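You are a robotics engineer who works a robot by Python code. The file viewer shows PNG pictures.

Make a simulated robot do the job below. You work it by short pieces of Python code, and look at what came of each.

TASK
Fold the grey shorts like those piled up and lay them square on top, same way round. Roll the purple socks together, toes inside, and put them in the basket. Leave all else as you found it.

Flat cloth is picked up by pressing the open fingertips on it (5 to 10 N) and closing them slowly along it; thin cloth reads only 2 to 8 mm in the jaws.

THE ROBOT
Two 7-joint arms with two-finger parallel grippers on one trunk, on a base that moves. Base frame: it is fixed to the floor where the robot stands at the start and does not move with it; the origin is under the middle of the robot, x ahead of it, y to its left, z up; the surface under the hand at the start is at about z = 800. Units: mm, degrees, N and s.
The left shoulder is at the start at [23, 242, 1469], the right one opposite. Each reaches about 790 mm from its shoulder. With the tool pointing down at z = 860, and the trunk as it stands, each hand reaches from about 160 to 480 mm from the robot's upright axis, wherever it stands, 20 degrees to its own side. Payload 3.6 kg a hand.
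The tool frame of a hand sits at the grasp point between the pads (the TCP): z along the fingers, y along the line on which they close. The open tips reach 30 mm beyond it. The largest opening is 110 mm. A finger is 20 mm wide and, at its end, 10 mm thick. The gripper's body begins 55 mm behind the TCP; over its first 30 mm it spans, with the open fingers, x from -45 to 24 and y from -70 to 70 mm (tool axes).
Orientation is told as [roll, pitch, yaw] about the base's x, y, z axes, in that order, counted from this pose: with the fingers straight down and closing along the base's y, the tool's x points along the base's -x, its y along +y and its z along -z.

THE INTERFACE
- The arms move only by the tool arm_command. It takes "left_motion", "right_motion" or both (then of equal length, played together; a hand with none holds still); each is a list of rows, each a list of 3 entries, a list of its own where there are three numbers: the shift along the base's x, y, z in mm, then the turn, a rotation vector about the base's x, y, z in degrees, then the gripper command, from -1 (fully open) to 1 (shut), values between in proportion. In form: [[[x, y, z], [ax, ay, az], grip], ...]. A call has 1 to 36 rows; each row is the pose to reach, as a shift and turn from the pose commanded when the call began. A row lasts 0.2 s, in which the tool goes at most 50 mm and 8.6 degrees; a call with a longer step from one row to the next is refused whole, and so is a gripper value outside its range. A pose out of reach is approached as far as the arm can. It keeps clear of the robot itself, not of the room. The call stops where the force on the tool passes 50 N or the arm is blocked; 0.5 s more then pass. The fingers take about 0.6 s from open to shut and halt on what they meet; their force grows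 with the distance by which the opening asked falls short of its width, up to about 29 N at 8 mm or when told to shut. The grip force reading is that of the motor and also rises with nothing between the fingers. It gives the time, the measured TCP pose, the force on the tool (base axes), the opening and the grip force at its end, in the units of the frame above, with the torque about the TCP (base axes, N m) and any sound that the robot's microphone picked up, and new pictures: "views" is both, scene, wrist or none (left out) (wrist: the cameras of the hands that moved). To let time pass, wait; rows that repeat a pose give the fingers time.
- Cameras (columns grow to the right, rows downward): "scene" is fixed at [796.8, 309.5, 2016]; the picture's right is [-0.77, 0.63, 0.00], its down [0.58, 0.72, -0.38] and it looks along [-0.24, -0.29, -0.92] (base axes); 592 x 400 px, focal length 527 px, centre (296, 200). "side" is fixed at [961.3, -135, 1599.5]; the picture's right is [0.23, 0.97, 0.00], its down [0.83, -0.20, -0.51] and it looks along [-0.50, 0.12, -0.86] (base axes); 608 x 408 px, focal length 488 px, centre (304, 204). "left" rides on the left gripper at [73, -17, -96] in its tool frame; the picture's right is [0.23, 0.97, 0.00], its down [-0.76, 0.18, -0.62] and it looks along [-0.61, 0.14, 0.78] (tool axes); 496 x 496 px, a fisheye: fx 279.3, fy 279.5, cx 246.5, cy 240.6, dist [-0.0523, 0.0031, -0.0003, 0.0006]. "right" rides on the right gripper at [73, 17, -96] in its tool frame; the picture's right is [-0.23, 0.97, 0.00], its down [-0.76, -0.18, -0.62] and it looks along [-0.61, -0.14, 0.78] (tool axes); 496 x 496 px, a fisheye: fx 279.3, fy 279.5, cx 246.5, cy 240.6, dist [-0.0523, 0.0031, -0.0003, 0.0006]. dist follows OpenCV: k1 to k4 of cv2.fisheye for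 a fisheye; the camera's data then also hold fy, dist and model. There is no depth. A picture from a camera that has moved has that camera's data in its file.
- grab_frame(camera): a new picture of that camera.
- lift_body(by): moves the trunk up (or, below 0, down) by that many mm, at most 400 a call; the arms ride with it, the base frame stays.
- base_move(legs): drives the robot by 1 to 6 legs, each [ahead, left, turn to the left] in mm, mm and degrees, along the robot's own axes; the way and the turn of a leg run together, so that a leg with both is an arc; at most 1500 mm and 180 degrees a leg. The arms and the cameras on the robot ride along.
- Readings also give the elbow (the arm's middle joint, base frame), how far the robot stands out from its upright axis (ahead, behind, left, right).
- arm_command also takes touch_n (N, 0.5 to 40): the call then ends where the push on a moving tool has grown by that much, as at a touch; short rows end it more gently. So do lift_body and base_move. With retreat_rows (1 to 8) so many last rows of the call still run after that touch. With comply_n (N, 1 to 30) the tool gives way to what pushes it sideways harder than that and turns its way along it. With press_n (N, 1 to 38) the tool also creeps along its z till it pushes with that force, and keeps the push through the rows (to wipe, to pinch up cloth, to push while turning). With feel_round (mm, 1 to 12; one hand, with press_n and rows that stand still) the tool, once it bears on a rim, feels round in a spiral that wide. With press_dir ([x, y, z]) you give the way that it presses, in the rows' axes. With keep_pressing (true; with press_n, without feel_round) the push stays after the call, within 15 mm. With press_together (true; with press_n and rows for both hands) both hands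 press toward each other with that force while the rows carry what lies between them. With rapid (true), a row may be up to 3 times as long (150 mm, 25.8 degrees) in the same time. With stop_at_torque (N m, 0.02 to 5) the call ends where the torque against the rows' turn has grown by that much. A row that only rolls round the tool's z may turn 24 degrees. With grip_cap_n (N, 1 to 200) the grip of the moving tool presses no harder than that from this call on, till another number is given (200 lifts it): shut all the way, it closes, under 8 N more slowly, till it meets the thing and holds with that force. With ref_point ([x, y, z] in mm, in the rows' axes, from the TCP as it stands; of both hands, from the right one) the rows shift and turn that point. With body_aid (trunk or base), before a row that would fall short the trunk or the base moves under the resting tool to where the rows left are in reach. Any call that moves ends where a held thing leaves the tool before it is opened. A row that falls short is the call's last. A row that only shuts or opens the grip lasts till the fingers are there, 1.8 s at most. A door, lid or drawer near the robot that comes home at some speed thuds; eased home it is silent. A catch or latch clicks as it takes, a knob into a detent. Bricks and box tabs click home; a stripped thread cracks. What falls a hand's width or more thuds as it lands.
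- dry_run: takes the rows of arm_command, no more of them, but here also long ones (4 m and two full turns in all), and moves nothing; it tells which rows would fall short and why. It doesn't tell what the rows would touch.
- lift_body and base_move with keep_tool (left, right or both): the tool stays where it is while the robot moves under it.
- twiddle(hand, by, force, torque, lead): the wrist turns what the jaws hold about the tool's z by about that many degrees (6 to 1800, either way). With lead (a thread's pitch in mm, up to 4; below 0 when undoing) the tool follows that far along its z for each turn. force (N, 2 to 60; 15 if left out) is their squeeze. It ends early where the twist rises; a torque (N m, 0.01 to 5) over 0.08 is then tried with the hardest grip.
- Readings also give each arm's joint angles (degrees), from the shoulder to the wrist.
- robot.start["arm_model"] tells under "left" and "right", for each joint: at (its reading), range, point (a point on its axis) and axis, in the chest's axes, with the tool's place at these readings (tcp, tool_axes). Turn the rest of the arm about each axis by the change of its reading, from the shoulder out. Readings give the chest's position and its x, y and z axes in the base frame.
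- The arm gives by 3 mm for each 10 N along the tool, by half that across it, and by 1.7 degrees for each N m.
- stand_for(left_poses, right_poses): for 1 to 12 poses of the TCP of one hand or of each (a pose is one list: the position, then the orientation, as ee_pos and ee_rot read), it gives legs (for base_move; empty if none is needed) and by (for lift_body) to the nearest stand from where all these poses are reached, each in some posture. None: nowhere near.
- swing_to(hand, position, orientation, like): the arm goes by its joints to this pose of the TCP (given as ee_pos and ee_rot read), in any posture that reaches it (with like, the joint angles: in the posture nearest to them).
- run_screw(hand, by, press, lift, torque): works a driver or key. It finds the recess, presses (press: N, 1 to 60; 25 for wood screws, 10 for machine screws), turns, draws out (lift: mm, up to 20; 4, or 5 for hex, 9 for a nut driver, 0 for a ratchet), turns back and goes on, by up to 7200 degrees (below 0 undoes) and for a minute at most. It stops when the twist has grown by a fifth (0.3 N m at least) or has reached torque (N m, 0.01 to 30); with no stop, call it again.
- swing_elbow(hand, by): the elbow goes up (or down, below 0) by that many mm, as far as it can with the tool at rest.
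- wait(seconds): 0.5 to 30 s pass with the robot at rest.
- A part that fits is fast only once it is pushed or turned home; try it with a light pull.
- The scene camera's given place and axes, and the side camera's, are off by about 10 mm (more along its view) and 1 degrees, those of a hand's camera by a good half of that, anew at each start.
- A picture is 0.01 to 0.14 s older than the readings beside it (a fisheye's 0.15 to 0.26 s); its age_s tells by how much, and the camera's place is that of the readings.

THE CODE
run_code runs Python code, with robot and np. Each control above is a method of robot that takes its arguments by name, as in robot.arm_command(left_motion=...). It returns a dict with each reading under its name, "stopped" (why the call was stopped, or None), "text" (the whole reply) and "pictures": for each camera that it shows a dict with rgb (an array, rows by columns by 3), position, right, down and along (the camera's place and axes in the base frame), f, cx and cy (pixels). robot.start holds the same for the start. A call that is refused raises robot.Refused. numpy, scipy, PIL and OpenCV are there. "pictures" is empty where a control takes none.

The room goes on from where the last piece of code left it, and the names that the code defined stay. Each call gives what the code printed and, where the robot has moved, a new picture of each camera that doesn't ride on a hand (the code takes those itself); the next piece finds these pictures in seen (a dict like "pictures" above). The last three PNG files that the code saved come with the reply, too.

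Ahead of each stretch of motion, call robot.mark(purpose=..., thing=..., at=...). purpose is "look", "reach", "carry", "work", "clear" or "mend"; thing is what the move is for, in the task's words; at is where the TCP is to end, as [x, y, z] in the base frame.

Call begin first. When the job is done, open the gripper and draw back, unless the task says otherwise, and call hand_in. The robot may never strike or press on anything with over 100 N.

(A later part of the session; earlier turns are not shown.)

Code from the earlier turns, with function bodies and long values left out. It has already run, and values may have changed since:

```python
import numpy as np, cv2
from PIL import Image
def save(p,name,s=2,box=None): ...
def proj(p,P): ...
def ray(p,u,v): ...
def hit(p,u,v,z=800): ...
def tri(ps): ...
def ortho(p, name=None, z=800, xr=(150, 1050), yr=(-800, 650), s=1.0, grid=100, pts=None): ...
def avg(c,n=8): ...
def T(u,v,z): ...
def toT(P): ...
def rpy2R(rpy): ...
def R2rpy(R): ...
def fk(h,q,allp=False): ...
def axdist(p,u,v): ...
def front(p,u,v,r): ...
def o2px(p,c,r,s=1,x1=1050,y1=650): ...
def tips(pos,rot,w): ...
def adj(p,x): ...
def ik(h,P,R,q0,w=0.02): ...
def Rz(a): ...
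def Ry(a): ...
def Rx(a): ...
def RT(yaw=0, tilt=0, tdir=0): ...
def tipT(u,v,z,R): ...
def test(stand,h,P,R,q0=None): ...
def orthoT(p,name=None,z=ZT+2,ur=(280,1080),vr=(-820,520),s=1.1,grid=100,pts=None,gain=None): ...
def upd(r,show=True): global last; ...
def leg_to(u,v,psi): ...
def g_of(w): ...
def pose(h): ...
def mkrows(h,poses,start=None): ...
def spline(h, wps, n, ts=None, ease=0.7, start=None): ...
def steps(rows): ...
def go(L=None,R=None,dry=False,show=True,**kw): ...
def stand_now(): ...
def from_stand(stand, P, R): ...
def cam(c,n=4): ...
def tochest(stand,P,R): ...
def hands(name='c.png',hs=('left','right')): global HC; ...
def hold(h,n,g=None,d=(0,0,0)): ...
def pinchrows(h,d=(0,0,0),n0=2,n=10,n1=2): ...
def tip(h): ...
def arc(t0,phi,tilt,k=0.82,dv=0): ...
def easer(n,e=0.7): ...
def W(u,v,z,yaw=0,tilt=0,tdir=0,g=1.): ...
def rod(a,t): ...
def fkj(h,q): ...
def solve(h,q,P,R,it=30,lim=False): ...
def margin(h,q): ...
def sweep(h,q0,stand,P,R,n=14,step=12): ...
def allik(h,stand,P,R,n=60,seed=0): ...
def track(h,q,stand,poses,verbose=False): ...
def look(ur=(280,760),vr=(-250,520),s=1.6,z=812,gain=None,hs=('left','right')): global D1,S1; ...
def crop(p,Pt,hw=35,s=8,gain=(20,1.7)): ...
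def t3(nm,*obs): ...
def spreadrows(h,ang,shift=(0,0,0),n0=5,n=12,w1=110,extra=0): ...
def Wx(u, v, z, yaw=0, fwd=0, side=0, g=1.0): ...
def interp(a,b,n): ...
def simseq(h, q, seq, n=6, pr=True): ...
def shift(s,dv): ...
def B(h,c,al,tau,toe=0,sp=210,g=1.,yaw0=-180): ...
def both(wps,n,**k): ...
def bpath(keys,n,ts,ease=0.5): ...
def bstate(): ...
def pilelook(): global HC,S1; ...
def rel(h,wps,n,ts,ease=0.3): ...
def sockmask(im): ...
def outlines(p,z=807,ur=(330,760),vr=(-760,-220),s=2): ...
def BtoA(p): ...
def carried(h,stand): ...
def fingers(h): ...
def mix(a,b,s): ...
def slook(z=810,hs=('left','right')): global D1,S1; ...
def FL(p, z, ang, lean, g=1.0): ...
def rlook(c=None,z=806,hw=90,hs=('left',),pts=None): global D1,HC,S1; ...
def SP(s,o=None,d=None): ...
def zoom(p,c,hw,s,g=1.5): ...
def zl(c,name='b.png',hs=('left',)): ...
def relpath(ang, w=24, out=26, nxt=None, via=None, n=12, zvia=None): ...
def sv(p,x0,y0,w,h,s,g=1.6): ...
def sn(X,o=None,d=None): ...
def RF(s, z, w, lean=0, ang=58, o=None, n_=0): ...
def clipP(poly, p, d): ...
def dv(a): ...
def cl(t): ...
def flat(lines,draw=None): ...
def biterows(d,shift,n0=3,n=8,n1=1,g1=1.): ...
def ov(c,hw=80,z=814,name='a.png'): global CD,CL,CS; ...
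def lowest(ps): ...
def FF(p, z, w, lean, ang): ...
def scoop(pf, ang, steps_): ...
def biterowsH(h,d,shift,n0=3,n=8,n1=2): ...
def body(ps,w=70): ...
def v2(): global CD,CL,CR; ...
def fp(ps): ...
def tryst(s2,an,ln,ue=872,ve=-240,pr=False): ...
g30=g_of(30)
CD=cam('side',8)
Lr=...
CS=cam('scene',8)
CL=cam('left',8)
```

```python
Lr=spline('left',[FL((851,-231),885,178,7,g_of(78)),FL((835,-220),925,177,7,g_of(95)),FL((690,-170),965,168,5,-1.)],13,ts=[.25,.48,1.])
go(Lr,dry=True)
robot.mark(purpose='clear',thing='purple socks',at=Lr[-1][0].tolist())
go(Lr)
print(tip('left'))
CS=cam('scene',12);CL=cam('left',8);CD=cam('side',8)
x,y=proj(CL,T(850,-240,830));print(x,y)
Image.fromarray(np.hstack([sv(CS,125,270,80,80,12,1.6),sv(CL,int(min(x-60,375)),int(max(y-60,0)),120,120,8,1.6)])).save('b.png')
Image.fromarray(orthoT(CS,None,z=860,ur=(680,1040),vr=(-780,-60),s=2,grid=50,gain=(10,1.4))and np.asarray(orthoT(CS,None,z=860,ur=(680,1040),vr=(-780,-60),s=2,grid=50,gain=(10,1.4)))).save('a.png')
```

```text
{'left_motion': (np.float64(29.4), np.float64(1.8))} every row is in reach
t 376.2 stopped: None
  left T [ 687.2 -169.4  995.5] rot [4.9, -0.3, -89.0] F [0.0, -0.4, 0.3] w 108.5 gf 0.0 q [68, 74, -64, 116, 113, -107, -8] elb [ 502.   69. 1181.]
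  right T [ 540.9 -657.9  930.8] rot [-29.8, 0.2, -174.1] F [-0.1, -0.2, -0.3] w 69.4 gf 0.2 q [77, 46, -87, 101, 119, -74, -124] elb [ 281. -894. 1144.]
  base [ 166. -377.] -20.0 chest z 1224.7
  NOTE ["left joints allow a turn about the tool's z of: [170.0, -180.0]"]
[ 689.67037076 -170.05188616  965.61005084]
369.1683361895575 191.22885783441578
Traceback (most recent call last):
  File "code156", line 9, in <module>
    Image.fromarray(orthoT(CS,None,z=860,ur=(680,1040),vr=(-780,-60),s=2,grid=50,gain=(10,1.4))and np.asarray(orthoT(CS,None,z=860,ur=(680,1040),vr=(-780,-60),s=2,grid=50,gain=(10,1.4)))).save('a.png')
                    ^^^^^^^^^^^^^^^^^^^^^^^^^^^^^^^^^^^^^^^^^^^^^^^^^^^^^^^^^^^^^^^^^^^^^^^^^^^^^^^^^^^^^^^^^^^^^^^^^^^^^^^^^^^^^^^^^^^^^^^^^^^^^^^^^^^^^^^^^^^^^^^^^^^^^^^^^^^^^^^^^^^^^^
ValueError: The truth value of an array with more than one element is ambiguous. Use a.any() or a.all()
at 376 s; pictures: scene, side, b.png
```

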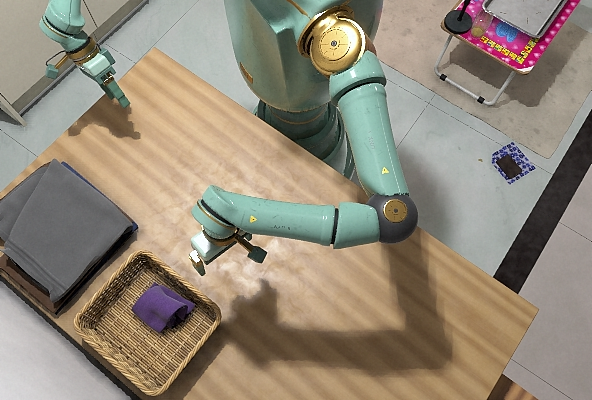

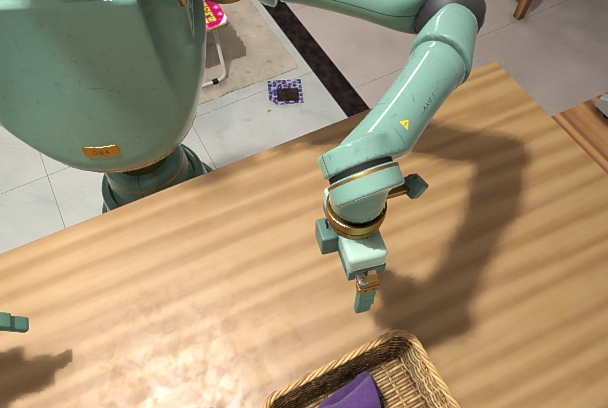

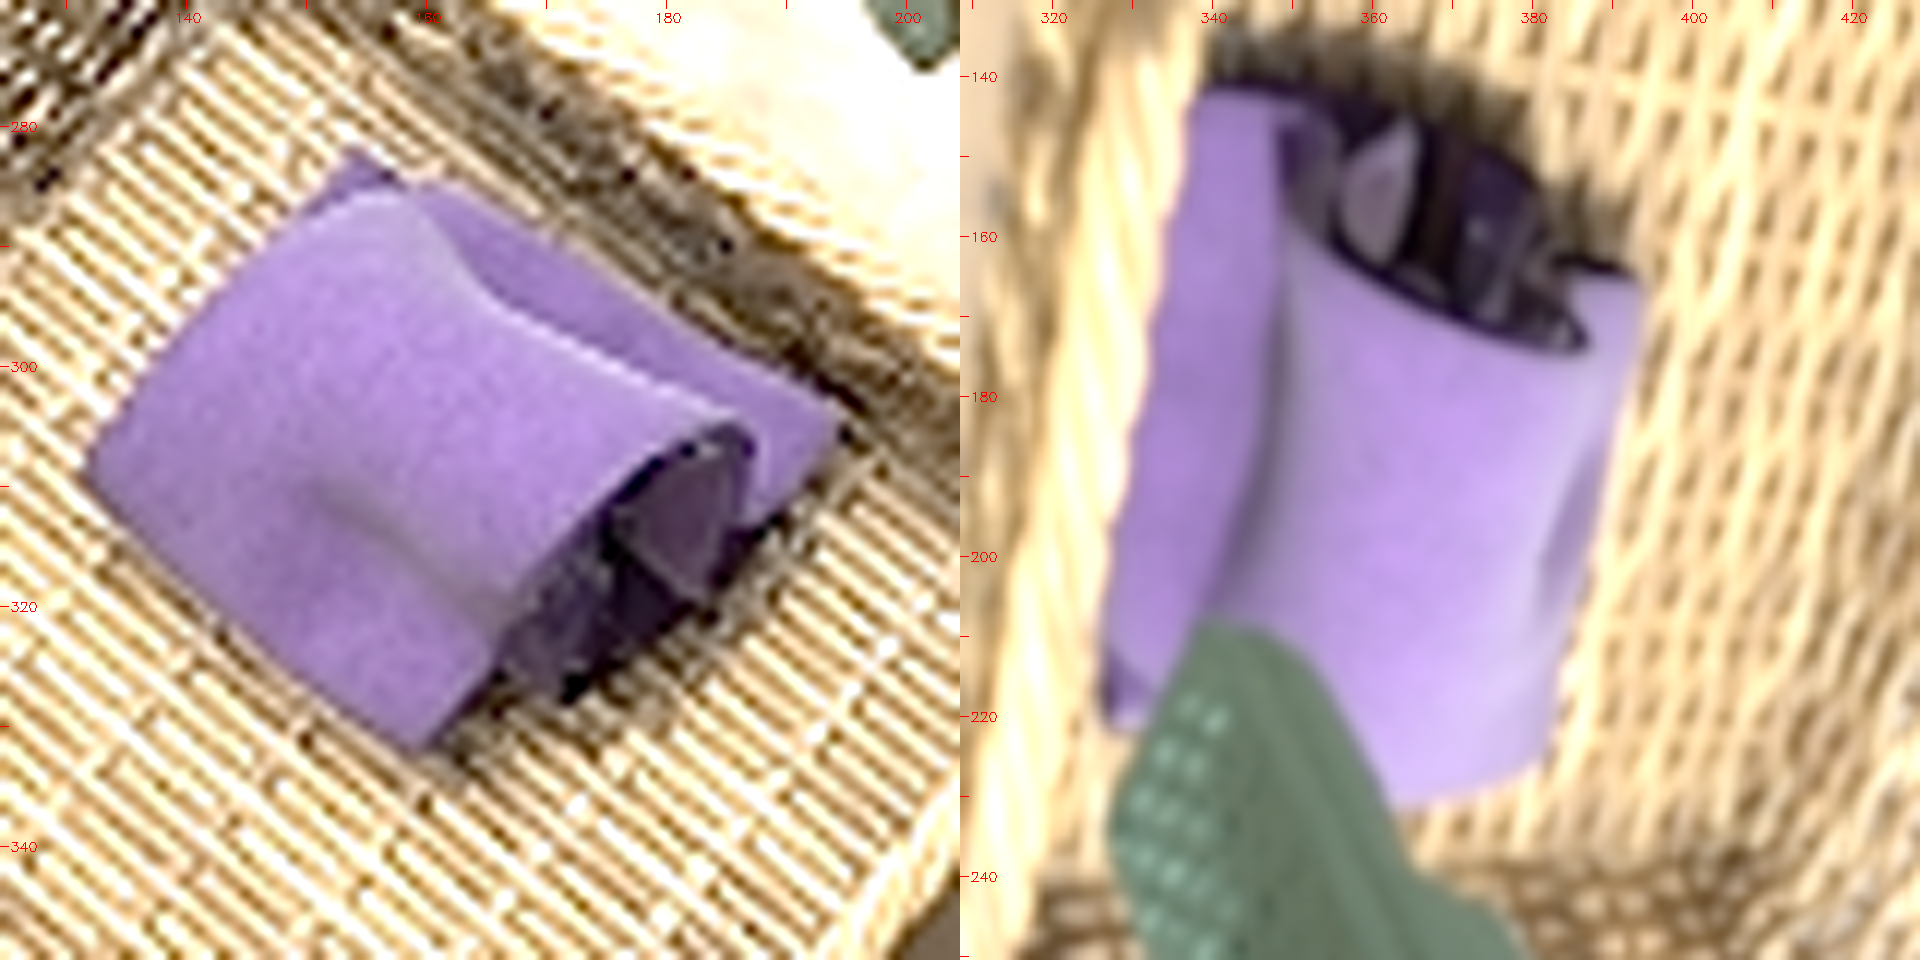

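```python
C1=cam('scene',12)
S0=robot.start['pictures']['scene']
a=np.hstack([sv(S0,0,140,240,260,3.5,1.2),sv(C1,0,140,240,260,3.5,1.2)])
Image.fromarray(a).save('a.png')
d=np.abs(np.asarray(C1['rgb'],float)-np.asarray(CS['rgb'],float)).max(2)
print('max change in roll/pile since last look',d[270:350,125:205].max(),d[155:315,0:140].max())
Image.fromarray(cv2.resize(np.hstack([S0['rgb'],np.asarray(C1['rgb']).astype(np.uint8)]),None,fx=1.5,fy=1.5)).save('b.png')
for nm,x,y,z in [('cuff corner',154,282,812),('lobe end',194,304,818),('rear -v',131,308,818),('rear +v',159,332,818)]:
    print(nm,np.round(toT(hit(C1,x,y,z))))
t3('top +v front',(C1,186,305),(CL,349,148)); t3('top +v rear',(C1,166,321),(CL,387,174))
```

```text
max change in roll/pile since last look 2.333333333333343 2.6666666666666714
cuff corner [ 814. -297.  812.]
lobe end [ 796. -189.  818.]
rear -v [ 889. -295.  818.]
rear +v [ 889. -209.  818.]
top +v front [ 810. -192.  832.] [5.8 5.8]
top +v rear [ 861. -208.  841.] [1.5 1.5]
at 376 s; pictures: a.png, b.png
```

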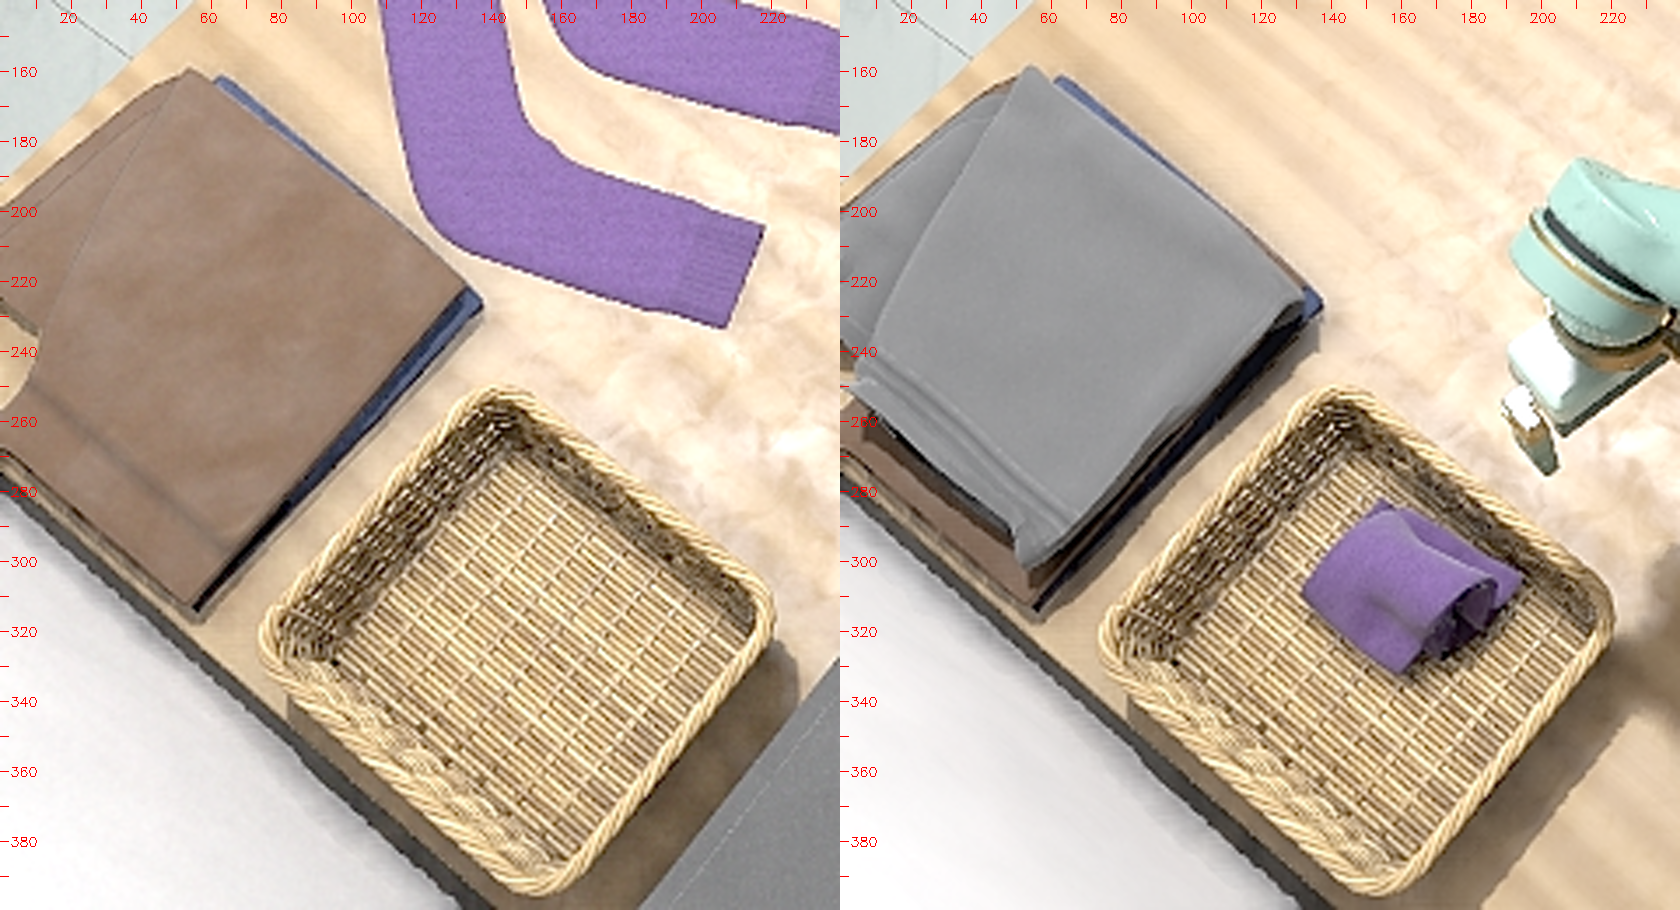

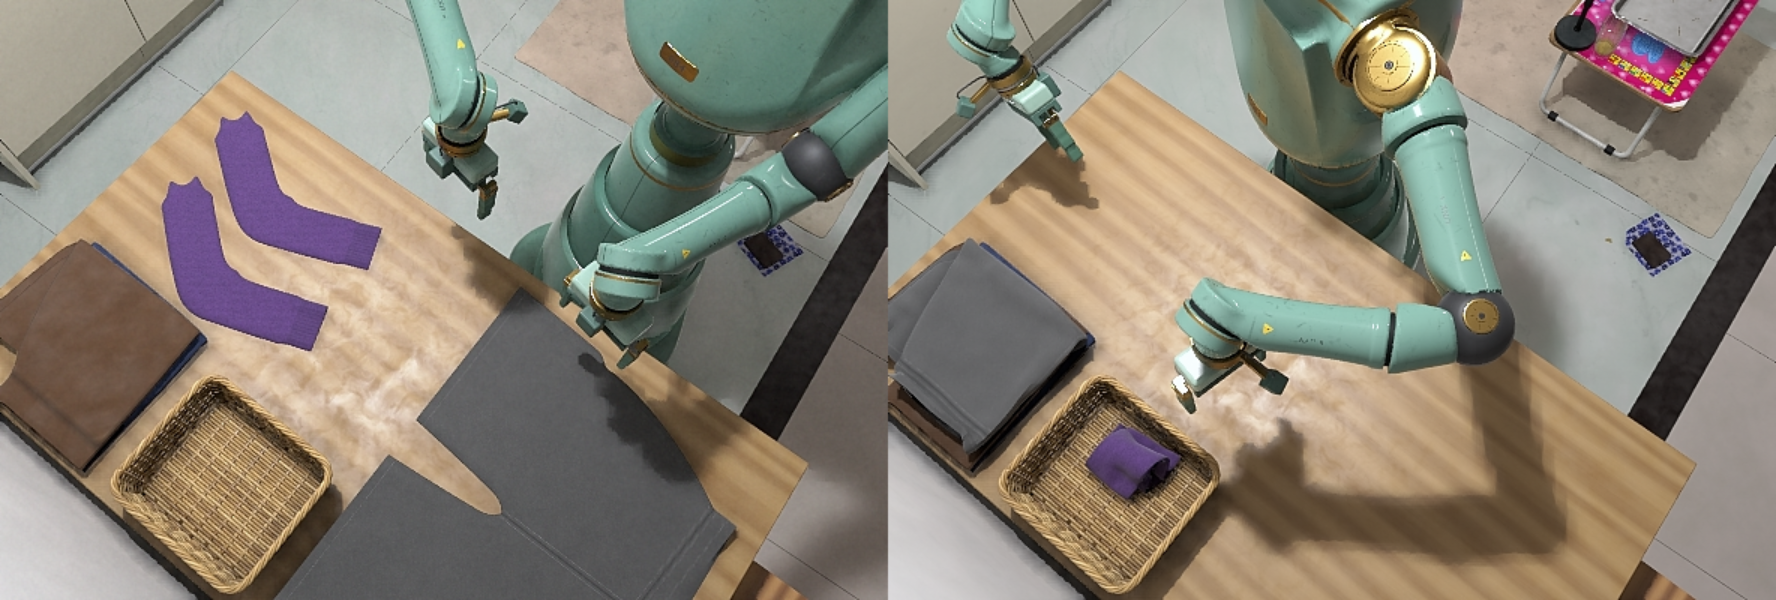

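```python
r=upd(robot.wait(seconds=3))
C2=cam('scene',12)
d=np.abs(np.asarray(C1['rgb'],float)-np.asarray(C2['rgb'],float)).max(2)
print('max change roll',d[270:350,125:205].max(),'pile',d[155:315,0:140].max())
Image.fromarray(sv(C2,0,140,240,260,4,1.2)).save('a.png')
```

```text
t 379.2 stopped: None
  left T [ 687.5 -169.4  995.2] rot [4.8, -0.3, -89.0] F [0.0, -0.3, 0.2] w 108.5 gf 0.1 q [68, 74, -64, 116, 113, -107, -8] elb [ 502.   69. 1181.]
  right T [ 540.9 -657.9  930.8] rot [-29.8, 0.2, -174.1] F [0.0, -0.2, -0.2] w 69.4 gf 0.1 q [77, 46, -87, 101, 119, -74, -124] elb [ 281. -894. 1144.]
  base [ 166. -377.] -20.0 chest z 1224.7
max change roll 101.75000000000001 pile 3.333333333333343
at 379 s; pictures: scene, side, a.png
```

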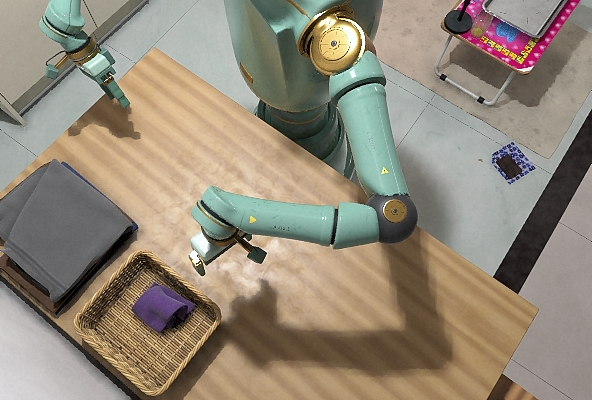

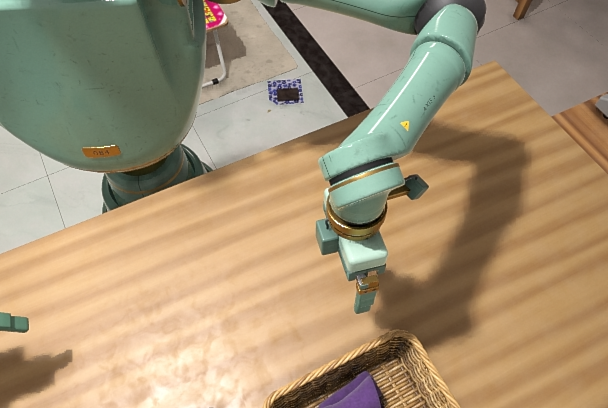

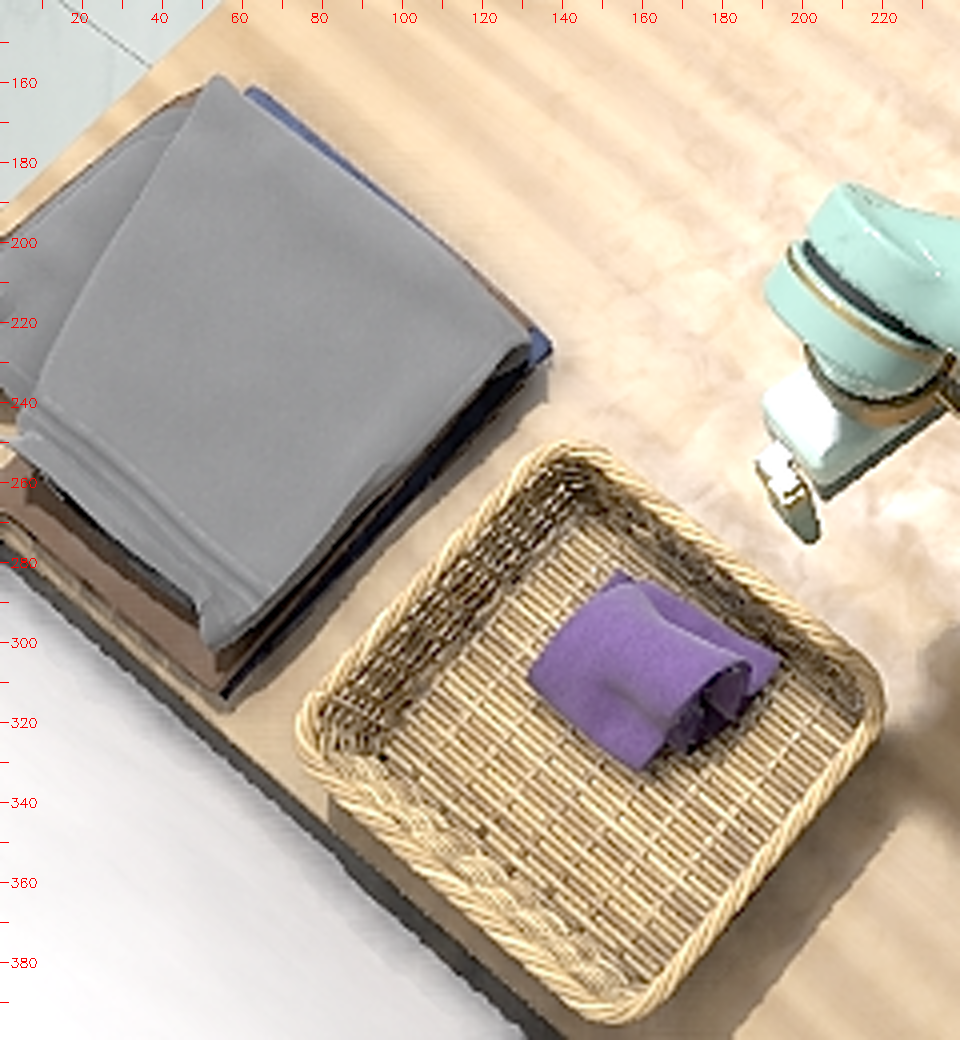

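```python
ys,xs=np.where(d[270:350,125:205]>20);print(len(xs),list(zip((xs+125).tolist(),(ys+270).tolist()))[:80])
CL2=cam('left',8)
Image.fromarray(np.vstack([np.hstack([sv(C1,125,270,80,70,8,1.6),sv(C2,125,270,80,70,8,1.6)]),np.hstack([sv(CL,300,125,128,120,5,1.6),sv(CL2,300,125,128,120,5,1.6)])])).save('a.png')
```

```text
14 [(196, 270), (196, 271), (197, 271), (197, 272), (198, 272), (201, 272), (198, 273), (199, 273), (199, 274), (204, 274), (200, 275), (203, 275), (202, 276), (204, 299)]
at 379 s; pictures: a.png
```

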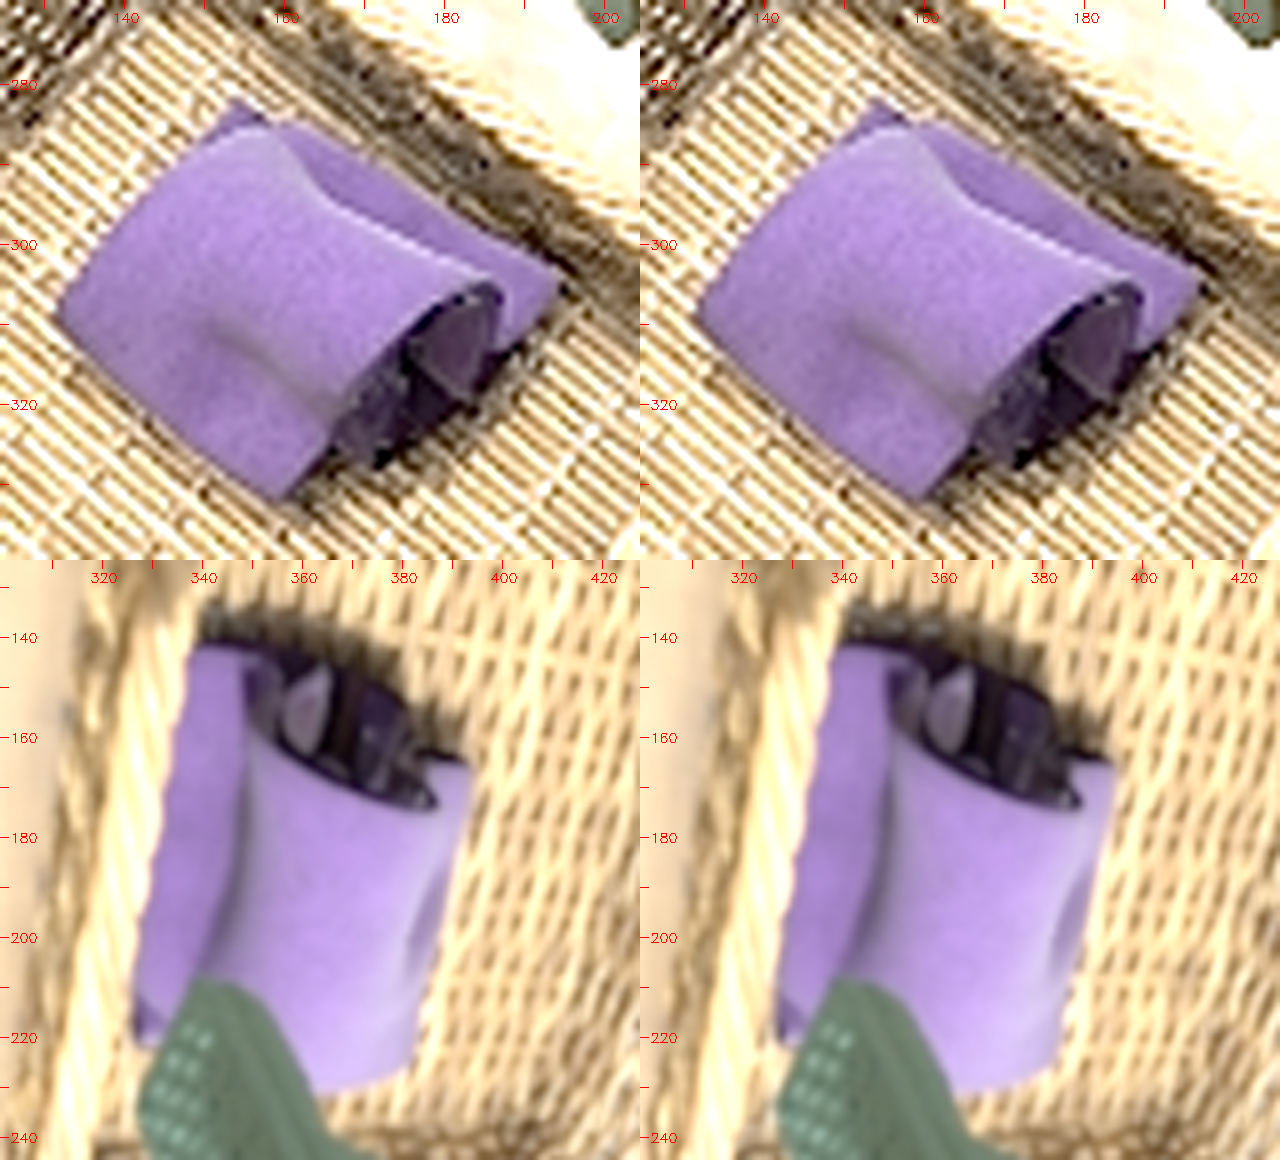

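Request:
hand_in()

```text
Handed in.
```

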